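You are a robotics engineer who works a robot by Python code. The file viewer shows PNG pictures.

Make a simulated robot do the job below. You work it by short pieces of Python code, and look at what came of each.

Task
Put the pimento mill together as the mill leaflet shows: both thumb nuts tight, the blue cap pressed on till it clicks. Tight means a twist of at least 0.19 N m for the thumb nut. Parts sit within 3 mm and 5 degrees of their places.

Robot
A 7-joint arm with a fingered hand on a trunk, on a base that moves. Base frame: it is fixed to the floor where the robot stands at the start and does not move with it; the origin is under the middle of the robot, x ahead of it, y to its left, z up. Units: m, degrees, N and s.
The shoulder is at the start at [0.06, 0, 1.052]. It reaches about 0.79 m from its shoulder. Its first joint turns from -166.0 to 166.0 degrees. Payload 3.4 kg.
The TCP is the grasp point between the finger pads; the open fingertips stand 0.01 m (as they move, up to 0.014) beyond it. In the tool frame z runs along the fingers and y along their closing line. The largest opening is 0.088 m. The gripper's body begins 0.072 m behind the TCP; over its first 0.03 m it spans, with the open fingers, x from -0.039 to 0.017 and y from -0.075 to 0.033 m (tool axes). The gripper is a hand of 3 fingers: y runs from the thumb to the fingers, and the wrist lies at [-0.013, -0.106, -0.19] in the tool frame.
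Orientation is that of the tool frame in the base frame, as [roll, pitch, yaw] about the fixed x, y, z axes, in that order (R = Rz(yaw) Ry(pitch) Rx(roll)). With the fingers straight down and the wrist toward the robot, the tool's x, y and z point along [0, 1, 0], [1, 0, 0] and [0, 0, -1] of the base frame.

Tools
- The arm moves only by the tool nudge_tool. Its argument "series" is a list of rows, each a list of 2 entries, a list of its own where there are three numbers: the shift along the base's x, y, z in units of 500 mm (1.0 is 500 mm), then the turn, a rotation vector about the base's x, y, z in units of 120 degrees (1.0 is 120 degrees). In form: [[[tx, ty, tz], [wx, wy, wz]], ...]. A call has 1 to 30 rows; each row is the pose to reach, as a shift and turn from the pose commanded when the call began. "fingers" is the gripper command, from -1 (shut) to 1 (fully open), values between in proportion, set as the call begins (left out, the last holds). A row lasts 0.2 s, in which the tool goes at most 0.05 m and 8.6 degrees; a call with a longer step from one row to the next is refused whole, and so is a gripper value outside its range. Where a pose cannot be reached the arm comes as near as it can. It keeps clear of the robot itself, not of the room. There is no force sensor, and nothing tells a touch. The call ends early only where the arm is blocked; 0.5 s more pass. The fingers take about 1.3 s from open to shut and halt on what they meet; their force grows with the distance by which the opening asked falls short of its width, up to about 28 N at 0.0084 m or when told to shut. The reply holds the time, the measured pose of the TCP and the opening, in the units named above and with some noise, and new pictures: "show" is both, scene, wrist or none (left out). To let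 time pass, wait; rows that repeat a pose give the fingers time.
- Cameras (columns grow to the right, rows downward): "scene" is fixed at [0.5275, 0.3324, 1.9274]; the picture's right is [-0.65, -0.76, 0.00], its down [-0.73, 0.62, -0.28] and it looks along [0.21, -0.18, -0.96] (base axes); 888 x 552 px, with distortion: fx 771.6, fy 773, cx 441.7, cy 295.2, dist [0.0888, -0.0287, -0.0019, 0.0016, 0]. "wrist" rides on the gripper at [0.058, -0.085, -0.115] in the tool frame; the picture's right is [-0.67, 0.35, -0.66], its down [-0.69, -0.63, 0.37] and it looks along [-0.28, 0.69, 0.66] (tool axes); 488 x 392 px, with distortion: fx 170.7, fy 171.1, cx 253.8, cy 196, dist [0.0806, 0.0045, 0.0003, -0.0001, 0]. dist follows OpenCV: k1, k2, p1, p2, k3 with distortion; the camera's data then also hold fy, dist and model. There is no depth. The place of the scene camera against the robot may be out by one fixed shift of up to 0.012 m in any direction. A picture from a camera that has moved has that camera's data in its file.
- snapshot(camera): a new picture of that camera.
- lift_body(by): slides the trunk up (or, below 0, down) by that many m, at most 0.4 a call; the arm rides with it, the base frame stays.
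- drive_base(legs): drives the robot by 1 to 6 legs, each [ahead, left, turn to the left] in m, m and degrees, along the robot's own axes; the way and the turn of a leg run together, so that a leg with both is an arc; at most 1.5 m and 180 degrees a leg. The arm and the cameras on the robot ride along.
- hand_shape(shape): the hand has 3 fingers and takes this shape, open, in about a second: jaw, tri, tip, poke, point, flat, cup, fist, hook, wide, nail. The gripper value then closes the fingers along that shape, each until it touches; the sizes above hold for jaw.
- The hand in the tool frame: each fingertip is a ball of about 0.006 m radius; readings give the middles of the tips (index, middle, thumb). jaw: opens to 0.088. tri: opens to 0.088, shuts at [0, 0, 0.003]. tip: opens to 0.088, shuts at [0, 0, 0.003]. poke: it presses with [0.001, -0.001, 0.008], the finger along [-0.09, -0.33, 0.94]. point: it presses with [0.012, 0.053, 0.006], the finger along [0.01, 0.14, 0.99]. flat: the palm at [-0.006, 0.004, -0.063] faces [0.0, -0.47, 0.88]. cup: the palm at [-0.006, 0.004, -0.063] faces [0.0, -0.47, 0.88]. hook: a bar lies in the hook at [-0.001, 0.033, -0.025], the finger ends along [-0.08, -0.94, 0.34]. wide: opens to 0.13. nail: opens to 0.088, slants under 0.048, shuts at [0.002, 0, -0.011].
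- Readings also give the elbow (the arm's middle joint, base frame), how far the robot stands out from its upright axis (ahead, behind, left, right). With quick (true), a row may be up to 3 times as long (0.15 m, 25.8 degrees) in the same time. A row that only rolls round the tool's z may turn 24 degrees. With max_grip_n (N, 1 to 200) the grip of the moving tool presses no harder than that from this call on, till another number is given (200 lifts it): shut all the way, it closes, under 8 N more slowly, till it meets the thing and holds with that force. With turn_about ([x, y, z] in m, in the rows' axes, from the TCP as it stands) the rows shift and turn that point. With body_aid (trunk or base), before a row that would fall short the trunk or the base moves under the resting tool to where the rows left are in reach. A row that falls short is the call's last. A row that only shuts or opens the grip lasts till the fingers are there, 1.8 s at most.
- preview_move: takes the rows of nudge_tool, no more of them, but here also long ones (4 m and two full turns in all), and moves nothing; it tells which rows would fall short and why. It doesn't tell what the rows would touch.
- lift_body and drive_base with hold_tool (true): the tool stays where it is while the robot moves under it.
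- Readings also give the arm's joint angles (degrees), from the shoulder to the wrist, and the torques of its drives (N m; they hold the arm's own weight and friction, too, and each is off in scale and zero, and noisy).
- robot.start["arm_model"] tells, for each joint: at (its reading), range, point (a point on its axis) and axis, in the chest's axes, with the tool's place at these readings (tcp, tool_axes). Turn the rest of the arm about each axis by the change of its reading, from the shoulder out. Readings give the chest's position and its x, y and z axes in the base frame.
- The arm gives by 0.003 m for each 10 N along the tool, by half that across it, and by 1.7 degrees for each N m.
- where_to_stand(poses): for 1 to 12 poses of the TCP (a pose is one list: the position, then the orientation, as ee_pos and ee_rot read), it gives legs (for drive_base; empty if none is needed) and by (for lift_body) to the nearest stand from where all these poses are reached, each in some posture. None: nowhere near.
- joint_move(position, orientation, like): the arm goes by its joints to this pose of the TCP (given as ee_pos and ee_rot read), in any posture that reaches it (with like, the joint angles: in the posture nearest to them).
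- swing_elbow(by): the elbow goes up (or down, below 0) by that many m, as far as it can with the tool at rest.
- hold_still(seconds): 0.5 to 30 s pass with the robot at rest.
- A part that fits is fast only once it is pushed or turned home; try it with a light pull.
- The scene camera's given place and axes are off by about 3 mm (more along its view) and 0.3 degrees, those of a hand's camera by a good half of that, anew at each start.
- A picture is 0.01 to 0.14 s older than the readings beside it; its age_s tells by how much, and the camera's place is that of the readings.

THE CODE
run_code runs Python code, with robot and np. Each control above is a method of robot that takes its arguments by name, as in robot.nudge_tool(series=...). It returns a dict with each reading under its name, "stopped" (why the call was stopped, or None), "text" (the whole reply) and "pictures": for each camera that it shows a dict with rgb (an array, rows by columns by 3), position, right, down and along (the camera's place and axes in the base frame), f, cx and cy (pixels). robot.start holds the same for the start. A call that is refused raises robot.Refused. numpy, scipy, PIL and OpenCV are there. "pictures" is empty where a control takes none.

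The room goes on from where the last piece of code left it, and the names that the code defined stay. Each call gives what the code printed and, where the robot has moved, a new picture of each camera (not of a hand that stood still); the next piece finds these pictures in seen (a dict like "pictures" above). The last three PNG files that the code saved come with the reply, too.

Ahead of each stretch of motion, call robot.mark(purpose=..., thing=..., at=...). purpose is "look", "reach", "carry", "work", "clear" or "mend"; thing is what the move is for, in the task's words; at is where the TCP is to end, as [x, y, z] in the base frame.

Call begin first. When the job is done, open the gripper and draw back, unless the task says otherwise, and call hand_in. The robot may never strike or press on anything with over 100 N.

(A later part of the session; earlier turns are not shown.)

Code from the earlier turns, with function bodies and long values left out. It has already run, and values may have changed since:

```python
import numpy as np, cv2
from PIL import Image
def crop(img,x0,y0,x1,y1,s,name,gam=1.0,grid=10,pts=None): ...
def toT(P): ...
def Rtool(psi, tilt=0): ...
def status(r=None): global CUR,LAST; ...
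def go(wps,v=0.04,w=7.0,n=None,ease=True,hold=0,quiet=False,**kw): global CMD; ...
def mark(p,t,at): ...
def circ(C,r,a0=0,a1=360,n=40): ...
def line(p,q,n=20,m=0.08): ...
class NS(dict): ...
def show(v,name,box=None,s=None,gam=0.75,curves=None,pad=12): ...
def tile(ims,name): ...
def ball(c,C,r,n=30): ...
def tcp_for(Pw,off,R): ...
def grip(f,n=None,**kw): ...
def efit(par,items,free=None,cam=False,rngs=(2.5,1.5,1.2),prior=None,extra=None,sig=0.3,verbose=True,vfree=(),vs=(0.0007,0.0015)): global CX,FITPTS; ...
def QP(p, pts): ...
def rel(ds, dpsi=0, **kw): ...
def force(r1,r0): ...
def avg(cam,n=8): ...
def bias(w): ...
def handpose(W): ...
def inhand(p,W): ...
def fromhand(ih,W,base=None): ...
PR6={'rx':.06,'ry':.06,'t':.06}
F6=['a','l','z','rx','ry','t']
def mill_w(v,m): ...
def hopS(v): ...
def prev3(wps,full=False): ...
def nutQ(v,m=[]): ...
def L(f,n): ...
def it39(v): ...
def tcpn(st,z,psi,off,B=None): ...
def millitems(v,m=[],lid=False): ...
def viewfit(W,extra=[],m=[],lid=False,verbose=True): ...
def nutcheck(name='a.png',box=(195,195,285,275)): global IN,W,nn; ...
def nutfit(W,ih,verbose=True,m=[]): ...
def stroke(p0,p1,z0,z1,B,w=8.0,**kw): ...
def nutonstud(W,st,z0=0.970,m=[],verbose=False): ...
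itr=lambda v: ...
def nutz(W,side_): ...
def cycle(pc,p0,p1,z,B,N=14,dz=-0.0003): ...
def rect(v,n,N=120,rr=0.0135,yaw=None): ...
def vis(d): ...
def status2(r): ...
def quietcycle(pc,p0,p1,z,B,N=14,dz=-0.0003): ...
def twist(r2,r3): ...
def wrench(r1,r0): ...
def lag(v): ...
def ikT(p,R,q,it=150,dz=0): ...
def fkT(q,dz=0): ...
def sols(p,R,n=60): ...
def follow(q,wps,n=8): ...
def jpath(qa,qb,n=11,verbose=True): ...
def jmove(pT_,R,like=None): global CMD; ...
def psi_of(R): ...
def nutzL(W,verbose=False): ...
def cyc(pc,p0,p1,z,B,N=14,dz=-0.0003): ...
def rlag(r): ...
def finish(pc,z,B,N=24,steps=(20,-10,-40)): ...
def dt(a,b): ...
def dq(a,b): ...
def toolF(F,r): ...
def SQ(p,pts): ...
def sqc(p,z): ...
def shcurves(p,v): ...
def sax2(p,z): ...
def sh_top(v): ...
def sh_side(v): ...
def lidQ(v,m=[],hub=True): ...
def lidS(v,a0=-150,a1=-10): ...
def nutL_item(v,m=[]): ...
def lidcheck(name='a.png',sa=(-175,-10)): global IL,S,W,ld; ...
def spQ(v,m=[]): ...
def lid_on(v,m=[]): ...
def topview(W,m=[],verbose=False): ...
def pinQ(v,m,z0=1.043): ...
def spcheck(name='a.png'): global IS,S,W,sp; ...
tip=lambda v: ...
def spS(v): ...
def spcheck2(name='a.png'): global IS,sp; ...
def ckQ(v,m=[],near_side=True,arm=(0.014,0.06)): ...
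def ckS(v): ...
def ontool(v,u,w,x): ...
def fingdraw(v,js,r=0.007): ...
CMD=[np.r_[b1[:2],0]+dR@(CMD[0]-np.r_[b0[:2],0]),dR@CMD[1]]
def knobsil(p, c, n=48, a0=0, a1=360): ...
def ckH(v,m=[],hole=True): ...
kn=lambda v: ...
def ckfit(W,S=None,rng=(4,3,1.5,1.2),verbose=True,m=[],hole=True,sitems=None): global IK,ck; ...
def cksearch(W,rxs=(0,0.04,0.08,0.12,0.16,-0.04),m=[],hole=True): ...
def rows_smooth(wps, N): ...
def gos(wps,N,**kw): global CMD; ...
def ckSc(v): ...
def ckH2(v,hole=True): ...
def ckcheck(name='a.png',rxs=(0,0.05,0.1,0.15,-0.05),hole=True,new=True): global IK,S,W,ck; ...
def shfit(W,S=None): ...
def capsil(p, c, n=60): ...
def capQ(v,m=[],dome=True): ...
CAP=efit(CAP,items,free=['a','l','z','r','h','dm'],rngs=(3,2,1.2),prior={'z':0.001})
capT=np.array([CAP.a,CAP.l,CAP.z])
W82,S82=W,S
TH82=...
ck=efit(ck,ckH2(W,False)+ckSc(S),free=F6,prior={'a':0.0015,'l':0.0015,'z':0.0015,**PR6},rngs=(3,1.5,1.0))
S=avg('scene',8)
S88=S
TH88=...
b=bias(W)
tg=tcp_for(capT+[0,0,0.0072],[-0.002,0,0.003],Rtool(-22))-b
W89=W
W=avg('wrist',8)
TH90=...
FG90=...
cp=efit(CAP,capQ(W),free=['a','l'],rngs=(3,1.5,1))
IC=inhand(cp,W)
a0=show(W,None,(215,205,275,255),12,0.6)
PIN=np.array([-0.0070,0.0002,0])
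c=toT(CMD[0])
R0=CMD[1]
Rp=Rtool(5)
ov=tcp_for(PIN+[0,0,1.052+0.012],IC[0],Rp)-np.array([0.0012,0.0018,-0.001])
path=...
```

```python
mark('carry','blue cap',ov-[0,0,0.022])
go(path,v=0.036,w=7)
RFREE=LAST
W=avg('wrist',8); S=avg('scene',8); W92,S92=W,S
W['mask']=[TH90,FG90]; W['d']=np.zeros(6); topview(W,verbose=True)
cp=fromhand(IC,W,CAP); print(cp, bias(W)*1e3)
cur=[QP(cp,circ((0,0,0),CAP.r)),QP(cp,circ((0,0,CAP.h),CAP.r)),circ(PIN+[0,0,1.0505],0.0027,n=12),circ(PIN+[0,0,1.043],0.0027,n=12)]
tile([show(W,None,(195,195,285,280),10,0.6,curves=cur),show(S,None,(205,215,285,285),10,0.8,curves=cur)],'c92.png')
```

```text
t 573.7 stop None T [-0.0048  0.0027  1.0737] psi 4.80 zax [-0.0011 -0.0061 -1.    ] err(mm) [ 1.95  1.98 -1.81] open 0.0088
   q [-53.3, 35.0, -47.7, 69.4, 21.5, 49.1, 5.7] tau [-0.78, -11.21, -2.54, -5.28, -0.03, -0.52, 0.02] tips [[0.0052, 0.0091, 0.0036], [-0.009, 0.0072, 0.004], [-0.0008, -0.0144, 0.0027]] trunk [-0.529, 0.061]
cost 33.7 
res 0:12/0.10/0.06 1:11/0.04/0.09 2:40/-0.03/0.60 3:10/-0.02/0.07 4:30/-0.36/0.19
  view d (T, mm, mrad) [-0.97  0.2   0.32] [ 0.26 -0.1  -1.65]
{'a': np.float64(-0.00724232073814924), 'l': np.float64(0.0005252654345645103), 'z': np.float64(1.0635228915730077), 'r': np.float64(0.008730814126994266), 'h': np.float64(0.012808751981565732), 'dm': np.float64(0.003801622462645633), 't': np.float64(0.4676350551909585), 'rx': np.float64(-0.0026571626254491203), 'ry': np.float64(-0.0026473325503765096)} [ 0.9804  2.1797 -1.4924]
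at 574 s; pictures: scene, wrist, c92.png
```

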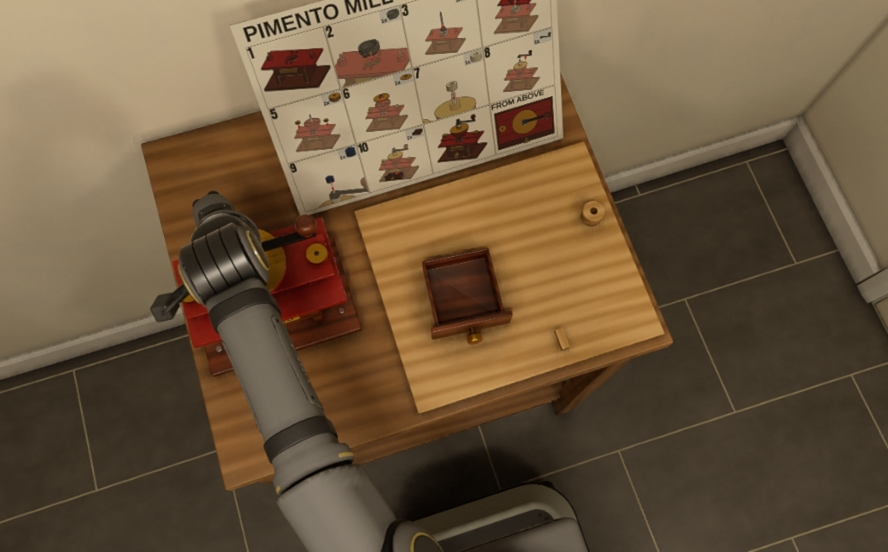

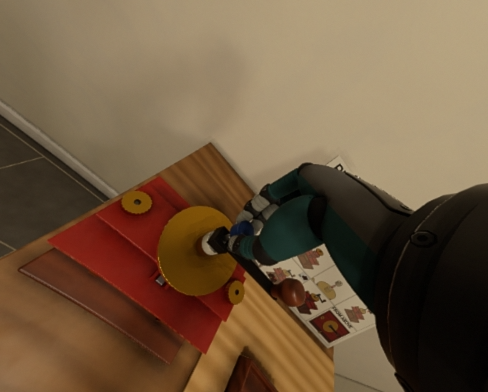

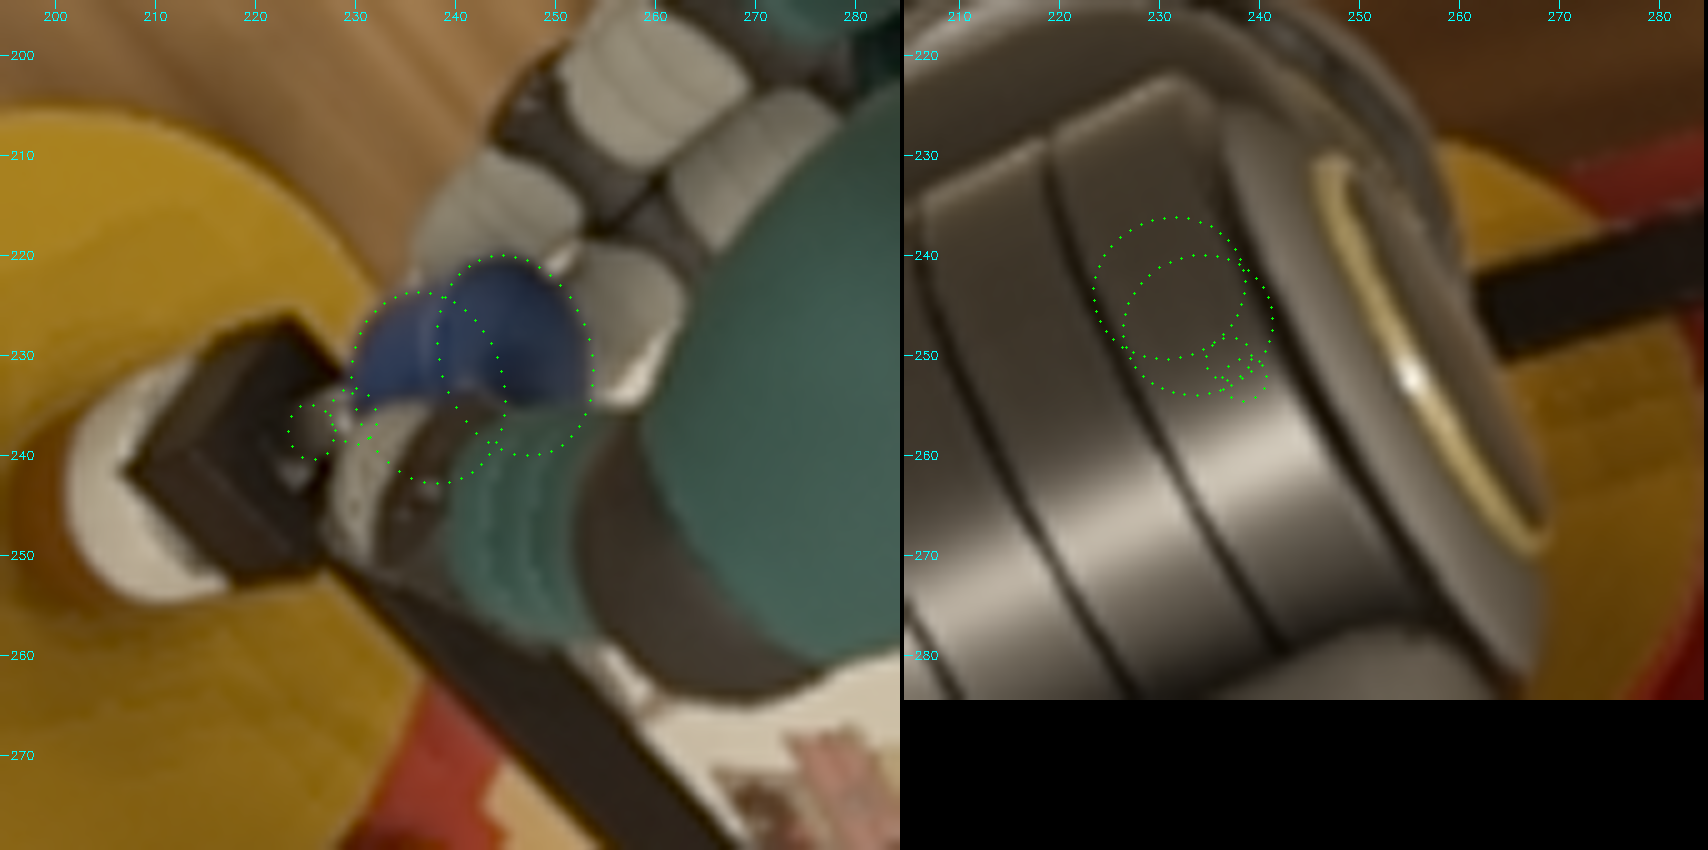

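```python
# pin from W82 + S88
pn=NS(a=-0.0070,l=0.0002,z=1.0495,r=0.0027)
W82['mask']=[TH82]
it=[(W82,lambda p,c:ball(c,np.array([p.a,p.l,p.z]),p.r,30),{'mask':[np.array([(230,215),(251,222),(253,245),(230,245)],float)],'minG':2}),
    (S88,lambda p,c:ball(c,np.array([p.a,p.l,p.z]),p.r,30),{'mask':[np.array([(233,254),(242,249),(250,265),(233,265)],float)],'minG':2})]
pn=efit(pn,it,free=['a','l','z'],rngs=(1.5,1,0.8))
a0=show(W82,None,(235,218,270,248),16,0.8); a1=show(S88,None,(224,240,254,270),16,0.7)
# hub in the present view
def hubQ(v,m=[]):
    o={'mask':m,'minG':2}; e=lambda p,A,B:QP(p,line(np.array(A)*[p.hb,p.hb,p.hh],np.array(B)*[p.hb,p.hb,p.hh],8,0.12))
    E=[((1,1,0),(1,1,-1)),((1,1,-1),(-1,1,-1)),((-1,1,-1),(-1,-1,-1)),((-1,-1,-1),(-1,-1,0)),((1,1,0),(1,-1,0))]
    return [(v,lambda p,c,A=A,B=B:e(p,A,B),o) for A,B in E]
W['mask']=[TH90]
c2=efit(ck,hubQ(W),free=['a','l','z'],prior={'a':0.001,'l':0.001,'z':0.0003},rngs=(2,1.2,1))
a2=show(W,None,(195,215,245,265),10,0.5)
cp=efit(fromhand(IC,W,CAP),capQ(W),free=['a','l','z'],prior={'a':0.001,'l':0.001,'z':0.0003},rngs=(2,1.2,1)); print(np.round(inhand(cp,W)[0]*1e3,2))
a3=show(W,None,(220,210,265,250),12,0.6)
tile([a0,a1,a2,a3],'c93.png')
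```

```text
cost 4.7 a=-0.0065(0.24) l=0.0000(0.26) z=1.0487(0.27)
res 0:22/-0.03/0.35 1:14/0.17/0.26
cost 2.2 a=-0.0078(0.18) l=0.0000(0.13) z=1.0426(0.29)
res 0:8/-0.13/0.09 1:8/0.01/0.14 2:6/0.06/0.07 3:8/-0.09/0.12 4:4/-0.13/0.08
cost 5.6 a=-0.0072(0.27) l=0.0009(0.16) z=1.0635(0.28)
res 0:5/0.06/0.41 2:8/0.35/0.15 3:5/0.00/0.37 4:19/0.08/0.15
[-1.8  -1.5  10.57]
at 574 s; pictures: none, as the robot has not moved
```

```python
def capcheck(name):
    global W,cp,IC2
    W=avg('wrist',8); W['mask']=[TH90,FG90]; W['d']=np.zeros(6); topview(W); W['mask']=[TH90]
    cp=efit(fromhand(IC,W,CAP),capQ(W),free=['a','l','z'],prior={'a':0.001,'l':0.001,'z':0.001},rngs=(2.5,1.2,1),verbose=False)
    print('cap',np.round([cp.a,cp.l,cp.z],4),'in hand',np.round(inhand(cp,W)[0]*1e3,2),'hand',np.round(handpose(W)[0],4),'cmd',np.round(toT(CMD[0]),4),'bias',np.round(bias(W)*1e3,2),'F',np.round(force(LAST,RFREE)[0],1))
    tile([show(W,None,(200,200,275,270),10,0.55),crop(W,200,200,275,270,10,None,0.55)],name)
rel([[-0.0002,-0.0001,-0.008],[-0.0002,-0.0001,-0.0165]],v=0.005)
capcheck('c94.png')
```

```text
t 574.8 stop None T [-0.0058  0.0017  1.0575] psi 4.88 zax [-0.0013 -0.0048 -1.    ] err(mm) [ 1.21  1.07 -1.59] open 0.0088
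   q [-53.7, 35.1, -47.2, 72.2, 21.6, 46.2, 5.4] tau [-0.46, -10.04, -2.38, -4.92, 0.02, -0.48, 0.06] tips [[0.0052, 0.0091, 0.0036], [-0.009, 0.0072, 0.004], [-0.0008, -0.0144, 0.0027]] trunk [-0.529, 0.061]
   moved(mm) [ -0.94  -1.01 -16.28]
cap [-0.0075  0.001   1.048 ] in hand [-1.32 -1.78 10.2 ] hand [-0.0058  0.0026  1.0582] cmd [-0.007   0.0006  1.059 ] bias [ 1.16  1.93 -0.84] F [-2.  -0.3  2.2]
at 575 s; pictures: scene, wrist, c94.png
```

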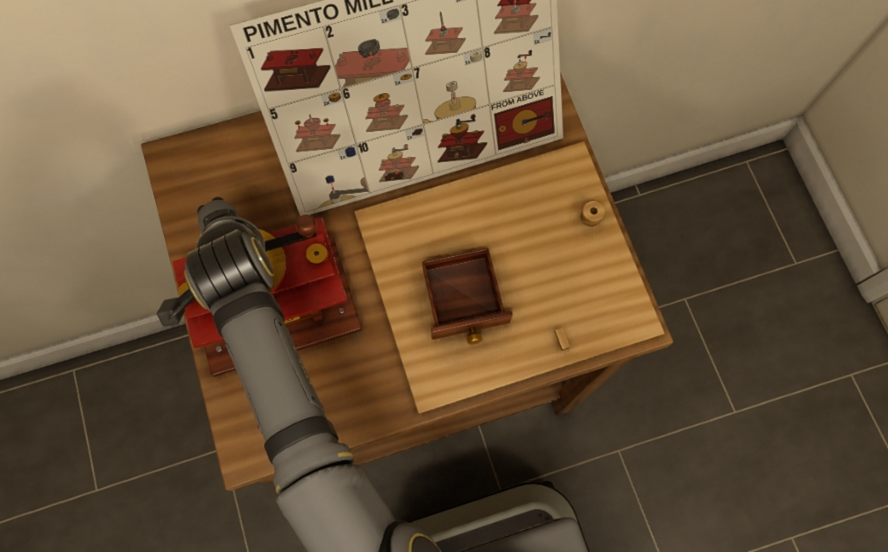

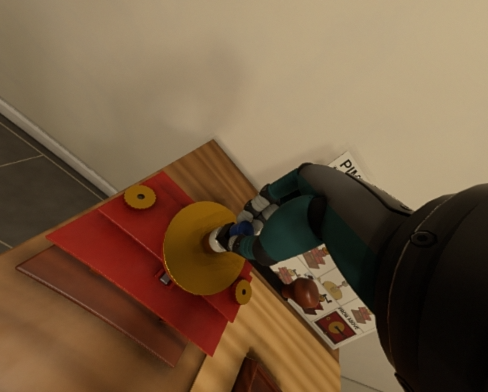

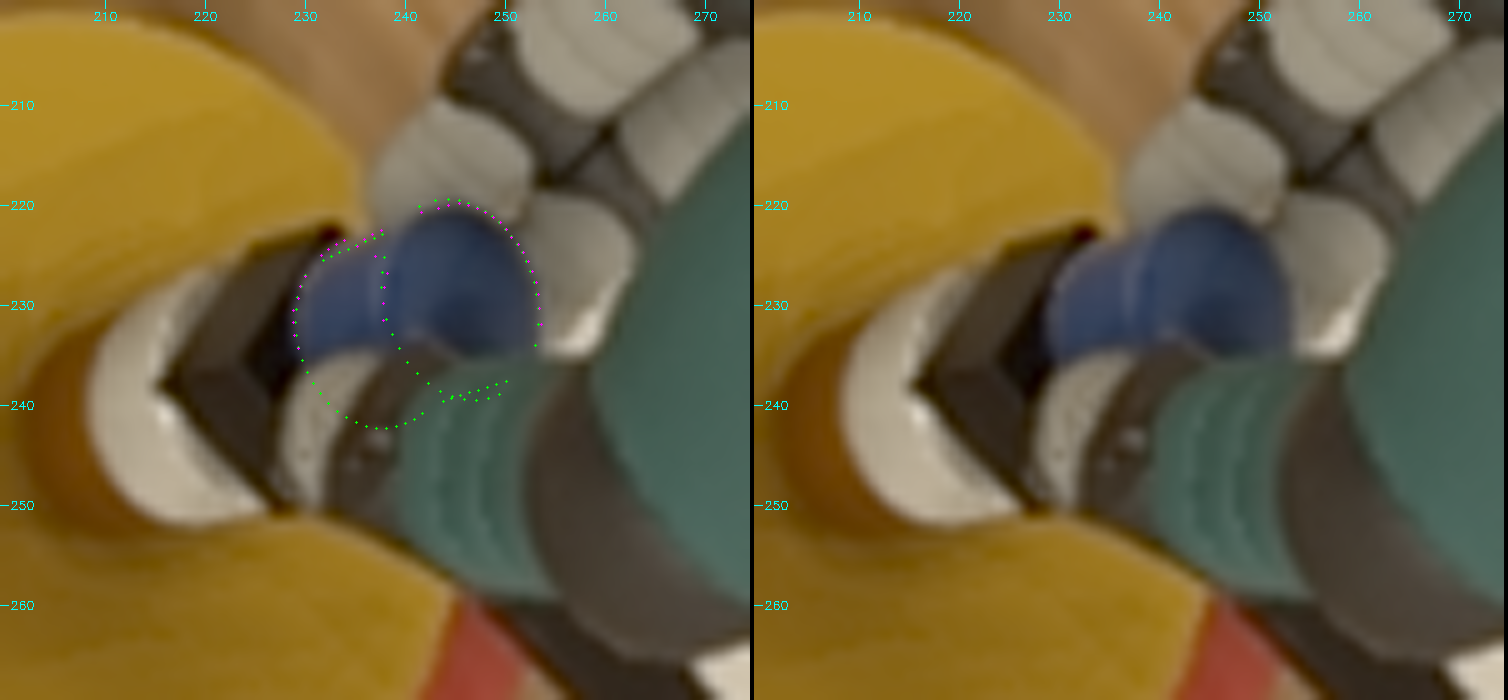

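```python
RFREE=LAST
mark('work','blue cap',toT(CMD[0])-[0,0,0.007])
rel([[0,-0.0003,-0.007]],v=0.002)
capcheck('c95.png')
```

```text
t 576.1 stop None T [-0.0052  0.0017  1.0527] psi 4.85 zax [-0.0007 -0.0063 -1.    ] err(mm) [1.81 1.39 0.64] open 0.0086
   q [-53.6, 35.3, -47.0, 72.9, 21.7, 45.3, 5.3] tau [0.05, -8.22, -1.35, -3.58, 0.02, -0.09, -0.04] tips [[0.0052, 0.0091, 0.0036], [-0.0091, 0.0068, 0.0031], [-0.0008, -0.0144, 0.0027]] trunk [-0.529, 0.061]
   moved(mm) [ 0.6   0.01 -4.77]
cap [-0.0064  0.0008  1.0433] in hand [-1.63 -1.59  9.89] hand [-0.005   0.0026  1.0532] cmd [-0.007   0.0003  1.052 ] bias [1.99 2.3  1.16] F [-0.7 -0.   4. ]
at 576 s; pictures: scene, wrist, c95.png
```

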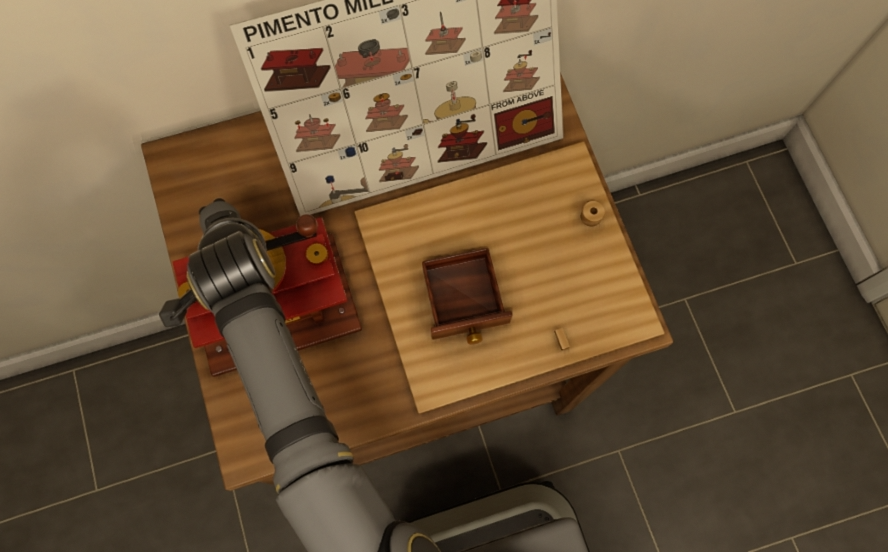

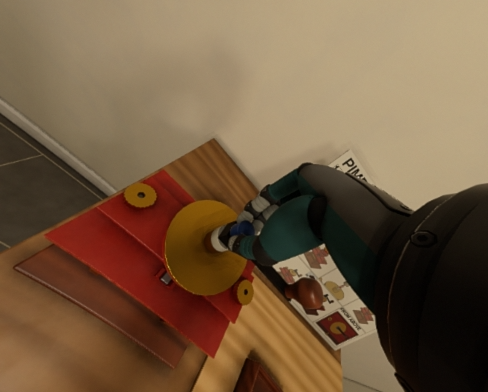

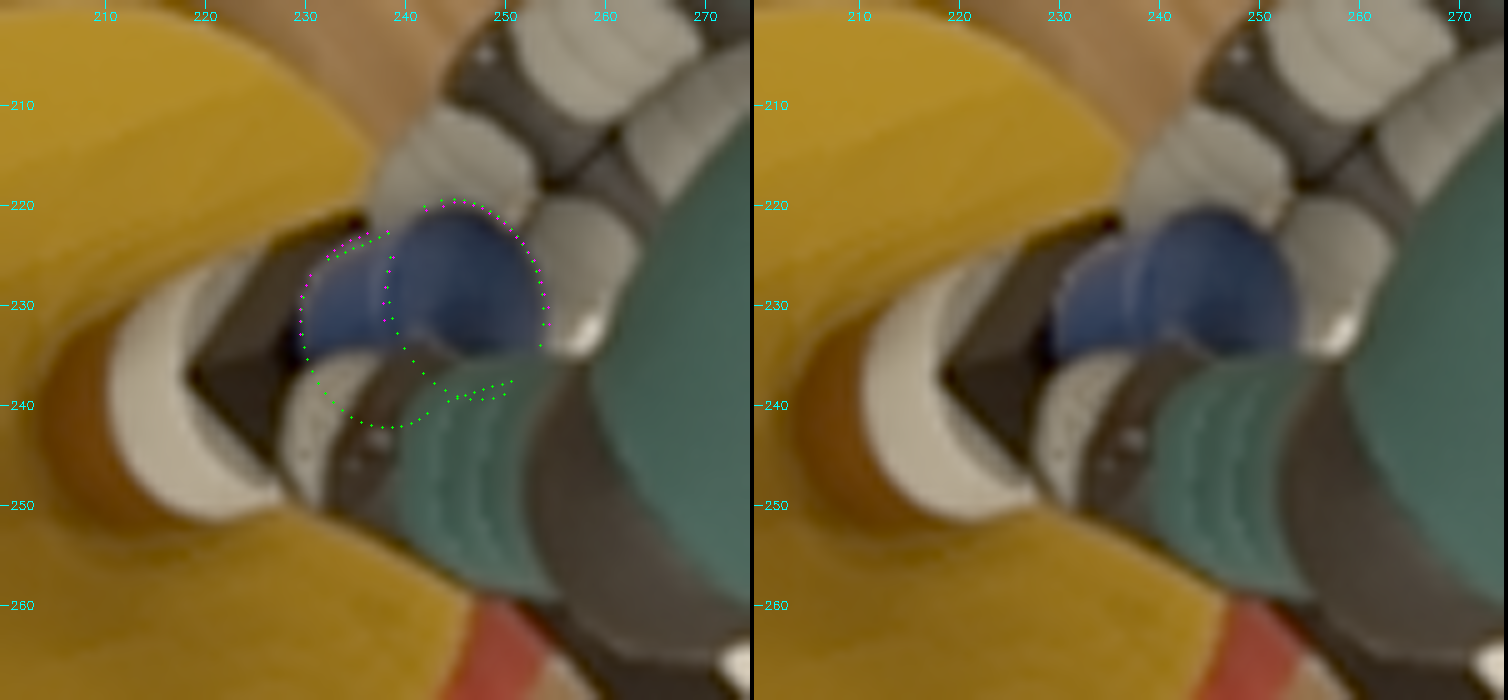

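```python
print(LAST['text'][:600])
W95=W
rel([[-0.0005,0,-0.003]],v=0.002,max_grip_n=14)
capcheck('c96.png')
```

```text
time_s: 576.1
ee_pos: [0.9182, 0.3239, 1.0537]
ee_rot: [180.0, 0.2, 72.4]
opening: 0.0086
shape: jaw
fingertips: [[0.0052, 0.0091, 0.0036], [-0.0091, 0.0068, 0.0031], [-0.0008, -0.0144, 0.0027]]
joint angles: [-53.6, 35.3, -47.0, 72.9, 21.7, 45.3, 5.3]
joint torques: [0.05, -8.22, -1.35, -3.58, 0.02, -0.09, -0.04]
elbow: [0.5091, 0.4055, 1.2584]
joints allow a turn about the tool's z of: [60.0, -80.0]
trunk travel left (down, up): [-0.529, 0.061]
robot x, y, heading: [0.2919, 0.3624, -22.5]
stands out: [0.633, 0.273, 0.279, 0.274]
chest position: [0.293, 0.3632, 1.0566]
chest axes: [[0.9225, -
t 576.8 stop None T [-0.0044  0.0001  1.0521] psi 4.68 zax [ 0.0045 -0.0043 -1.    ] err(mm) [ 3.09 -0.25  3.11] open 0.0086
   q [-53.7, 35.2, -46.9, 73.3, 21.7, 44.8, 5.3] tau [-0.47, -6.82, -0.62, -1.88, 0.05, 0.48, -0.01] tips [[0.0055, 0.0077, 0.0033], [-0.0091, 0.0068, 0.0031], [-0.0009, -0.0132, 0.0027]] trunk [-0.529, 0.061]
   moved(mm) [ 0.77 -1.64 -0.54]
cap [-0.0063  0.0002  1.0432] in hand [-1.45 -1.04  9.27] hand [-0.0054  0.0018  1.0524] cmd [-0.0075  0.0003  1.049 ] bias [2.08 1.48 3.39] F [1.6 0.1 7.1]
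at 577 s; pictures: scene, wrist, c96.png
```

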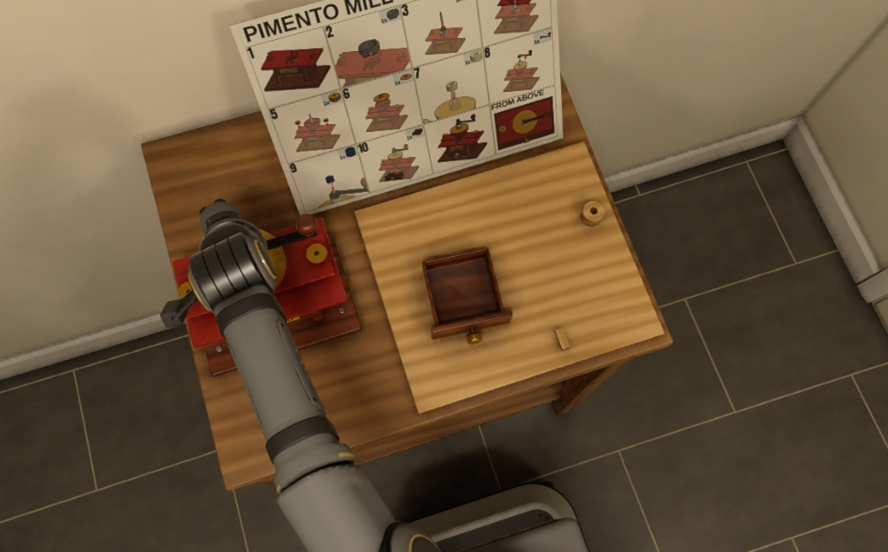

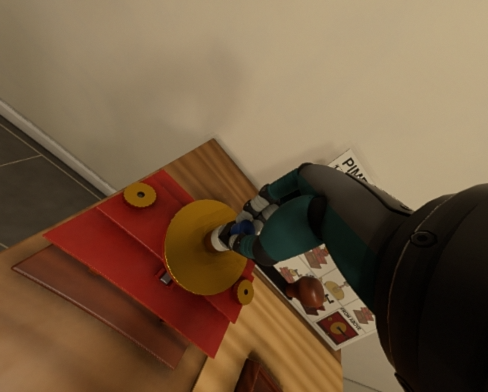

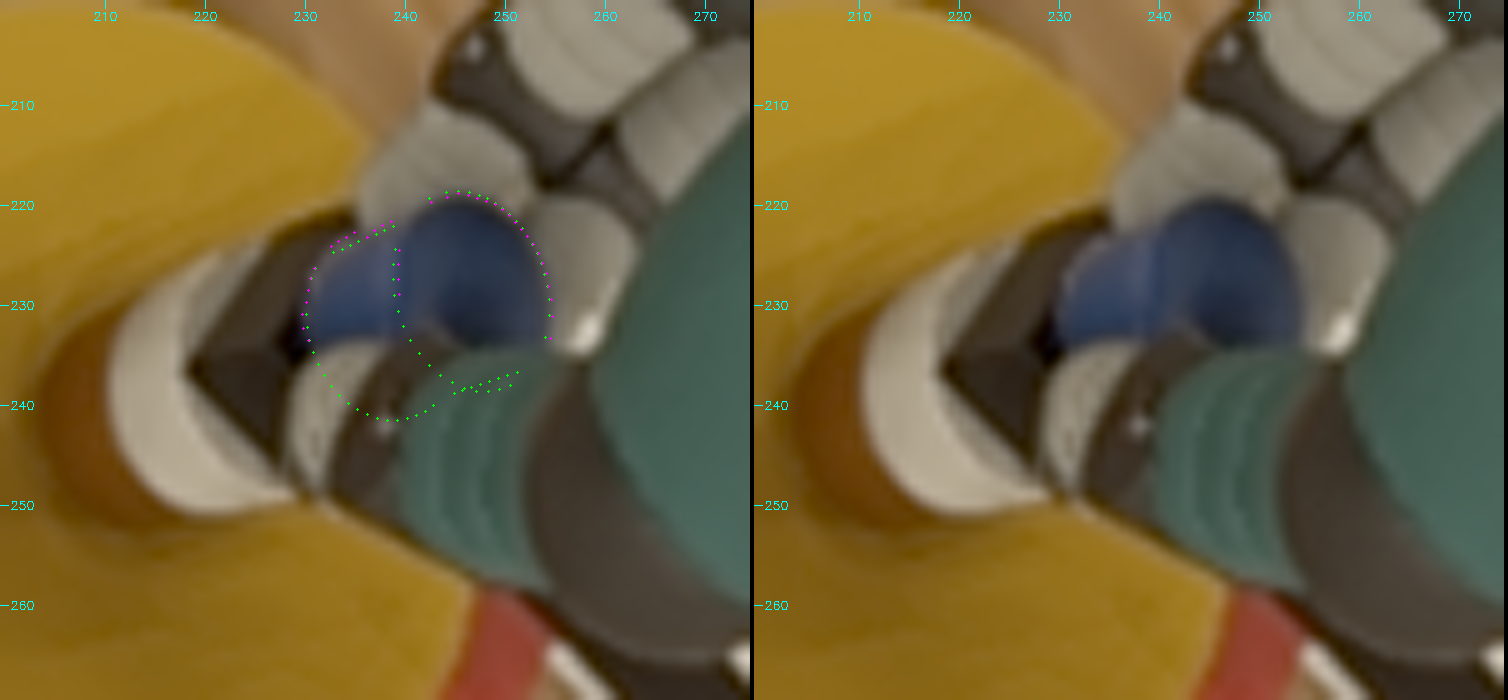

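```python
W96=W
rel([[-0.0007,0,-0.005]],v=0.002)
capcheck('c97.png')
```

```text
t 577.7 stop None T [-0.005   0.0015  1.0516] psi 4.83 zax [ 0.0107 -0.004  -0.9999] err(mm) [3.19 1.16 7.56] open 0.009
   q [-54.1, 34.9, -47.0, 74.1, 21.5, 43.9, 5.3] tau [-0.13, -1.69, 1.39, 1.8, 0.04, 1.91, -0.17] tips [[0.0056, 0.0079, 0.0025], [-0.0091, 0.0068, 0.0031], [-0.0009, -0.0132, 0.0027]] trunk [-0.529, 0.061]
   moved(mm) [-0.59  1.41 -0.54]
cap [-0.0061  0.0003  1.0423] in hand [-1.7  -0.49  9.08] hand [-0.0058  0.0021  1.0514] cmd [-0.0082  0.0003  1.044 ] bias [2.35 1.74 7.37] F [ 1.2  0.1 17.6]
at 578 s; pictures: scene, wrist, c97.png
```

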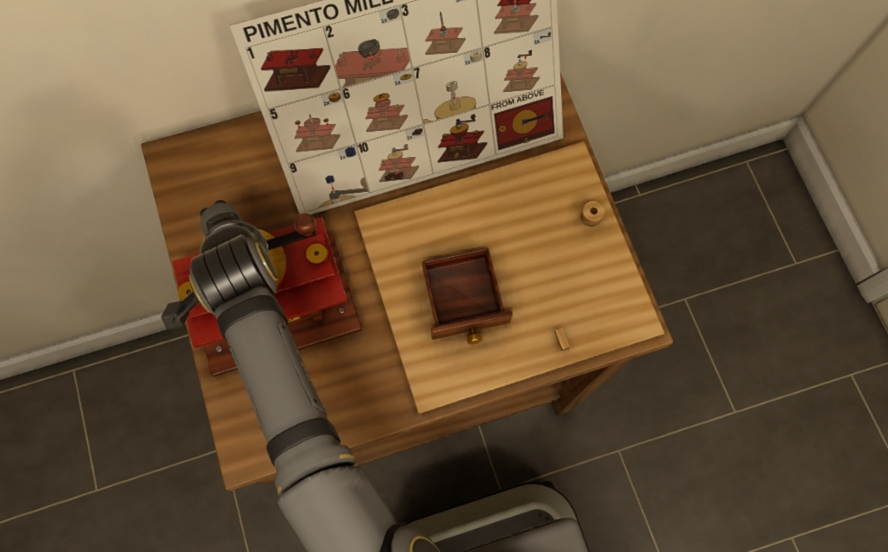

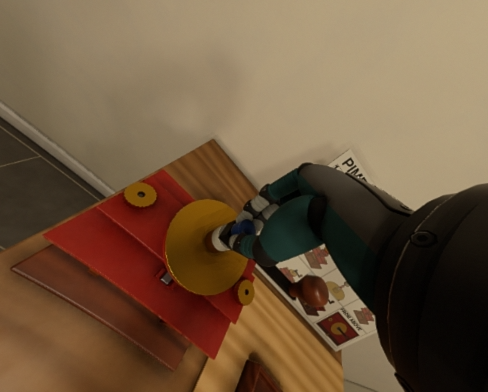

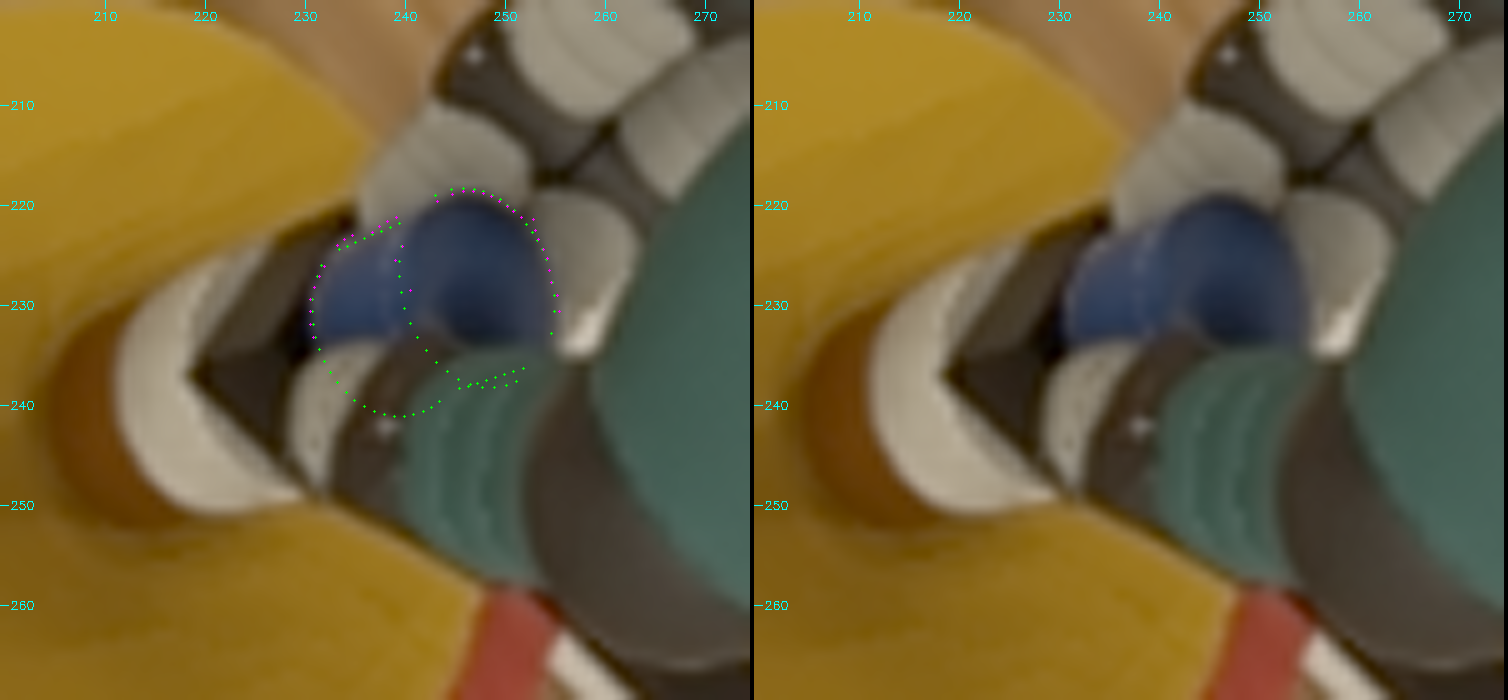

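```python
W97=W; S97=avg('scene',6)
rel([[0.0012,0,0.008],[0.0012,0,0.0115]],v=0.004)
capcheck('c98.png')
S=avg('scene',6)
def knob(S,W):
    W['mask']=[TH90]
    q=efit(ck,hubQ(W)+ckH2(W,False)[4:]+ckSc(S),free=F6,prior={'a':0.0015,'l':0.0015,'z':0.003,**PR6},rngs=(3,1.5,1.0),verbose=False); print('crank',np.round([q.a,q.l,q.z],4),np.round(np.degrees([q.rx,q.ry,q.t]),1)); return q
try:
    knob(S97,W97); knob(S,W)
except Exception as e: print(e)
```

```text
t 579.0 stop None T [-0.0039  0.0013  1.0535] psi 4.84 zax [-0.0015 -0.0054 -1.    ] err(mm) [ 3.1   0.96 -2.08] open 0.0085
   q [-53.4, 35.1, -46.8, 72.8, 21.5, 45.5, 5.4] tau [0.18, -10.83, -2.14, -5.62, 0.03, -0.34, 0.09] tips [[0.0056, 0.0079, 0.0025], [-0.0091, 0.0068, 0.0031], [-0.0009, -0.0132, 0.0027]] trunk [-0.529, 0.061]
   moved(mm) [ 1.11 -0.2   1.86]
cap [-0.0063  0.0003  1.0442] in hand [-1.34 -1.34  9.31] hand [-0.0051  0.0018  1.0535] cmd [-0.007   0.0003  1.0555] bias [ 1.87  1.48 -2.05] F [ 0.2  0.2 -1.5]
crank [-0.0069 -0.0006  1.041 ] [0.8 0.3 1.5]
crank [-0.0054 -0.0014  1.0396] [ 2.5 -0.3  0.7]
at 579 s; pictures: scene, wrist, c98.png
```

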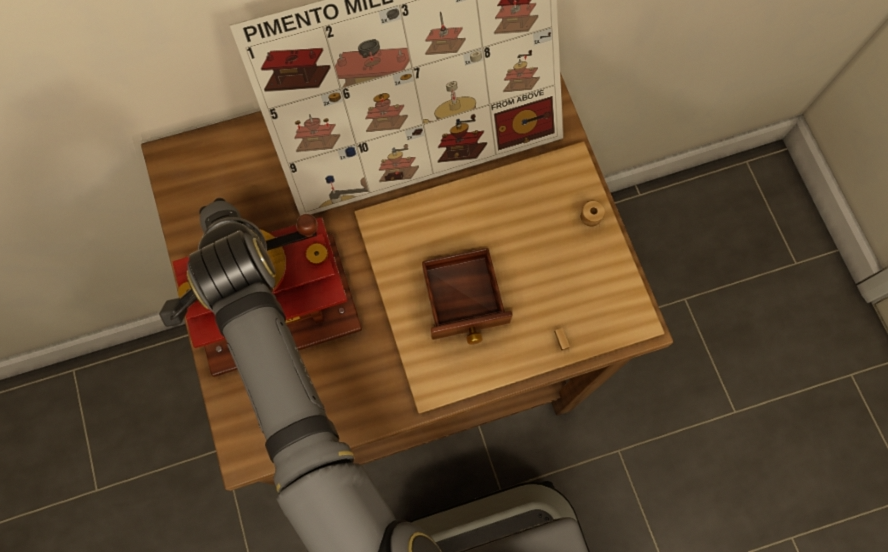

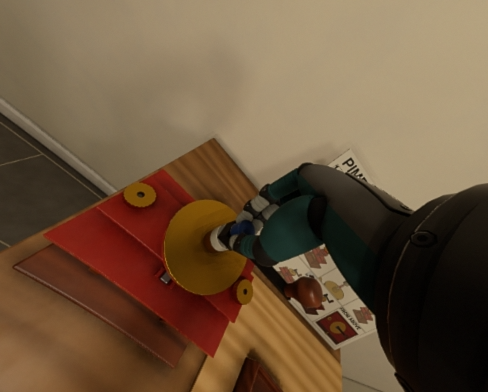

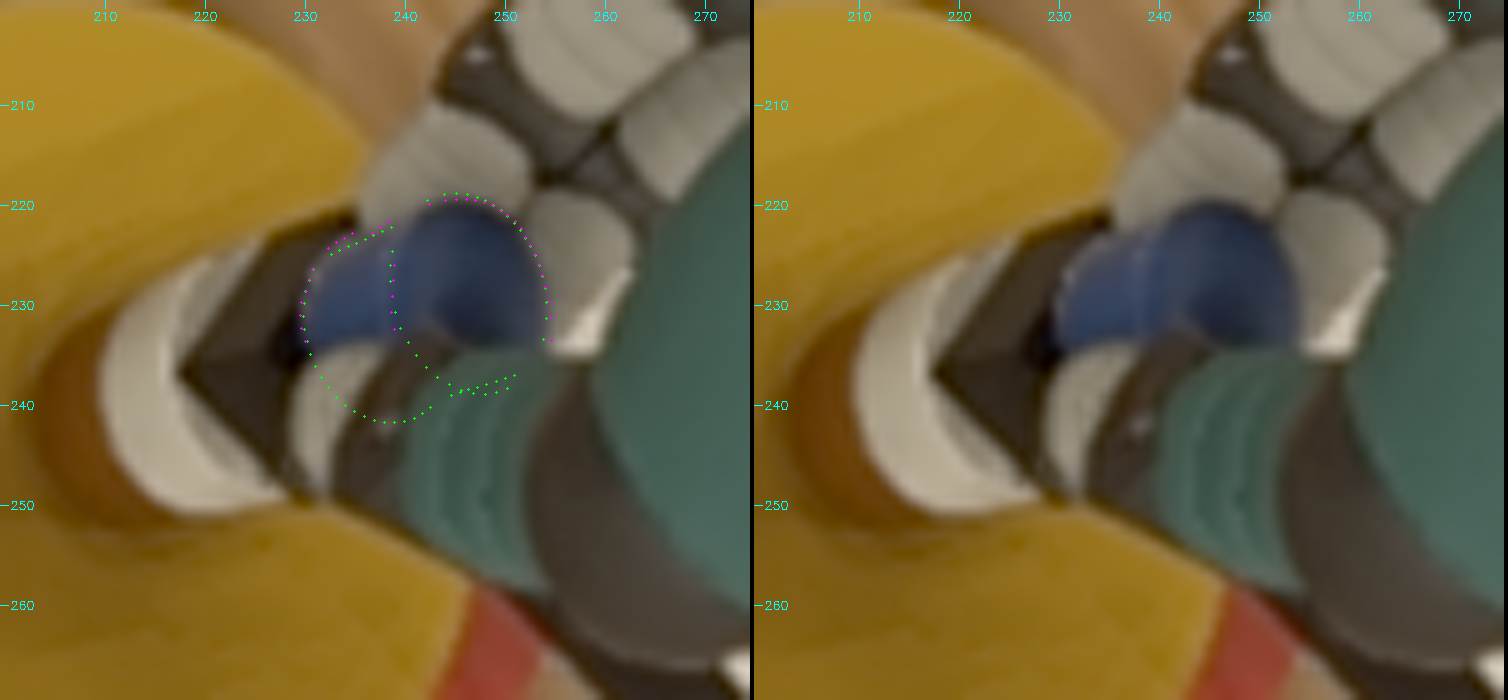

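```python
W98=W; r98=LAST
rel([[-0.0003,0,0.003]],v=0.002)
capcheck('c99.png')
print(force(LAST,r98)[0])
S=avg('scene',6); knob(S,W)
```

```text
t 579.6 stop None T [-0.0054  0.0016  1.0568] psi 4.77 zax [-0.0007 -0.0078 -1.    ] err(mm) [ 1.87  1.23 -1.78] open 0.0085
   q [-53.5, 34.9, -46.9, 72.5, 21.3, 45.9, 5.5] tau [0.03, -10.97, -2.04, -5.58, 0.01, -0.32, 0.05] tips [[0.0056, 0.0079, 0.0025], [-0.0086, 0.007, 0.0043], [-0.0009, -0.0132, 0.0027]] trunk [-0.529, 0.061]
   moved(mm) [-1.54  0.26  3.29]
cap [-0.0067  0.0006  1.0473] in hand [-1.36 -1.26  9.4 ] hand [-0.0056  0.0022  1.0567] cmd [-0.0073  0.0003  1.0585] bias [ 1.68  1.83 -1.83] F [ 0.8  0.2 -1.7]
[ 0.5931 -0.0374 -0.2215]
crank [-0.0057 -0.0012  1.0401] [2.8 0.  0.8]
at 580 s; pictures: scene, wrist, c99.png
```

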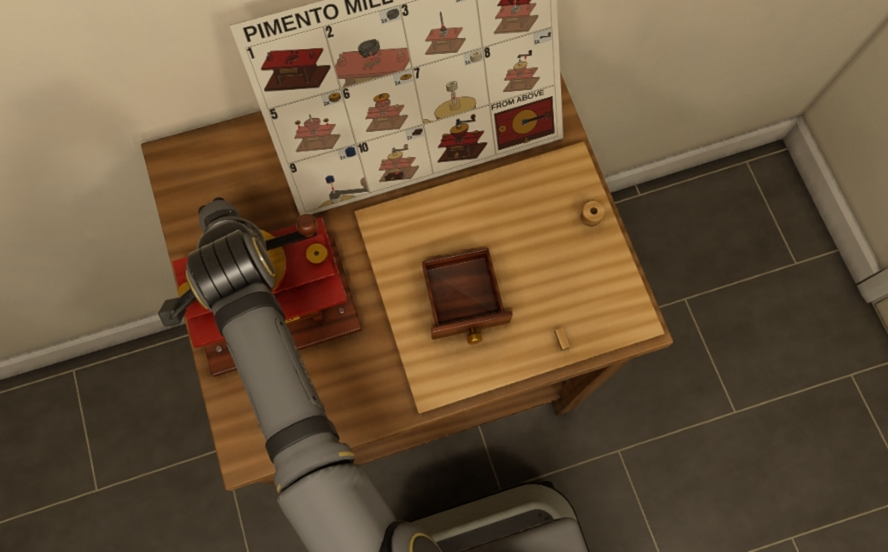

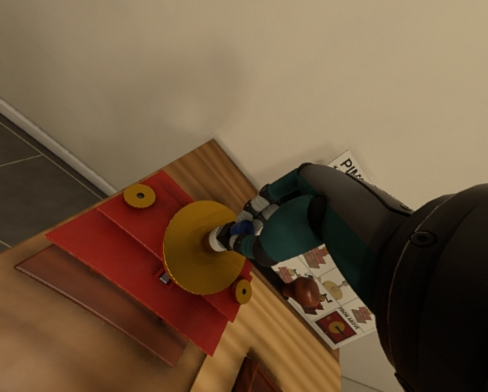

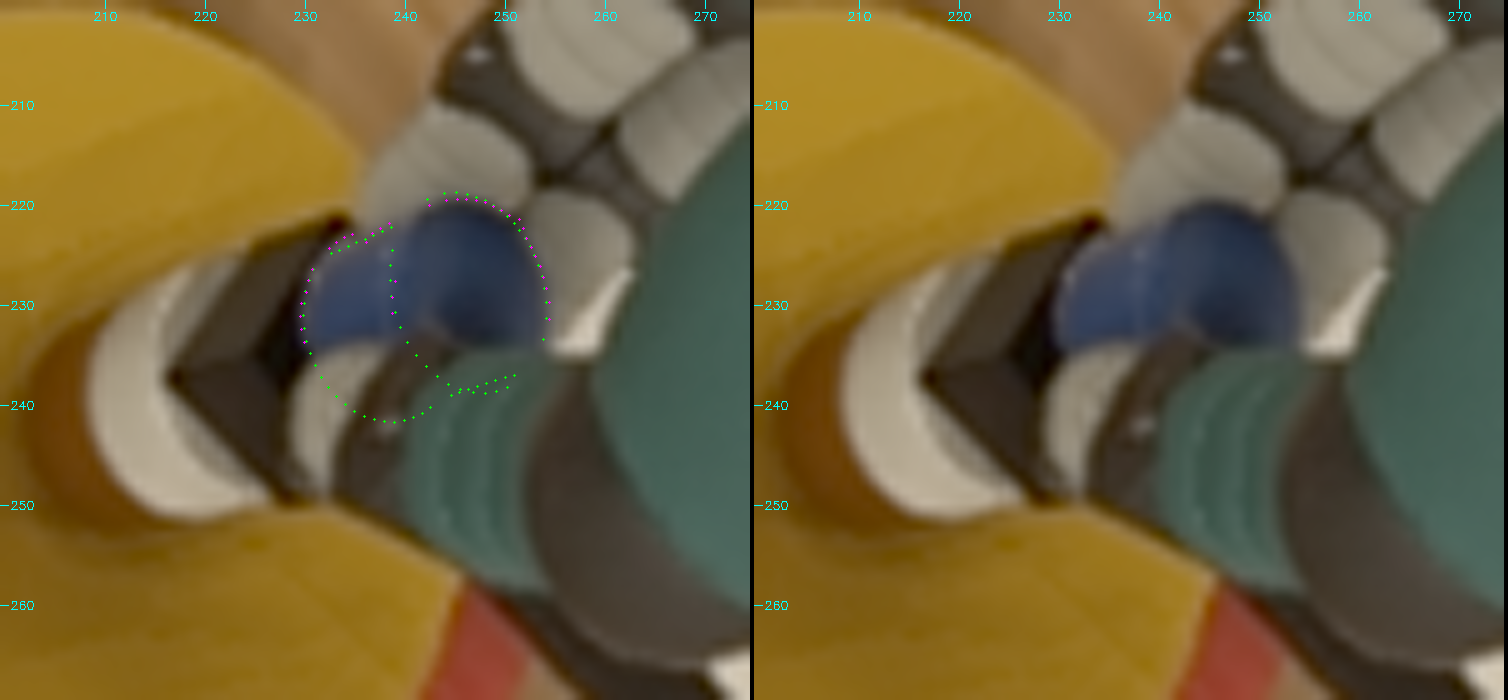

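```python
W99=W
mark('mend','blue cap',toT(CMD[0])+[0,0,0.008])
rel([[-0.0002,0,0.004]],v=0.003)
f=force(LAST,r98)[0]; print(f)
if f[2]>-4: rel([[0,0,0.005]],v=0.003)
capcheck('c100.png'); print(force(LAST,r98)[0])
```

```text
t 580.6 stop None T [-0.0063  0.0015  1.062 ] psi 4.86 zax [-0.0021 -0.0073 -1.    ] err(mm) [ 1.21  1.22 -0.54] open 0.0085
   q [-53.4, 34.8, -46.9, 71.9, 21.1, 46.6, 5.6] tau [0.17, -10.25, -2.09, -5.57, 0.1, -0.3, 0.01] tips [[0.0056, 0.0079, 0.0025], [-0.0086, 0.007, 0.0043], [-0.0009, -0.0132, 0.0027]] trunk [-0.529, 0.061]
   moved(mm) [-0.86 -0.01  5.25]
[-0.9911 -0.3286  0.9879]
t 581.7 stop None T [-0.0067  0.001   1.0665] psi 4.76 zax [-0.0022 -0.0075 -1.    ] err(mm) [ 0.81  0.69 -1.04] open 0.0083
   q [-53.4, 34.5, -47.1, 71.3, 20.9, 47.4, 5.8] tau [0.36, -10.14, -2.1, -5.24, 0.14, -0.34, -0.01] tips [[0.0056, 0.0079, 0.0025], [-0.0095, 0.0063, 0.004], [-0.0009, -0.0132, 0.0027]] trunk [-0.529, 0.061]
   moved(mm) [-0.4  -0.53  4.5 ]
cap [-0.0076  0.0005  1.0566] in hand [-1.47 -1.35  9.38] hand [-0.0063  0.0022  1.066 ] cmd [-0.0075  0.0003  1.0675] bias [ 1.15  1.84 -1.54] F [-0.8  0.2 -0.1]
[-0.9532 -0.0223  1.3808]
at 582 s; pictures: scene, wrist, c100.png
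```

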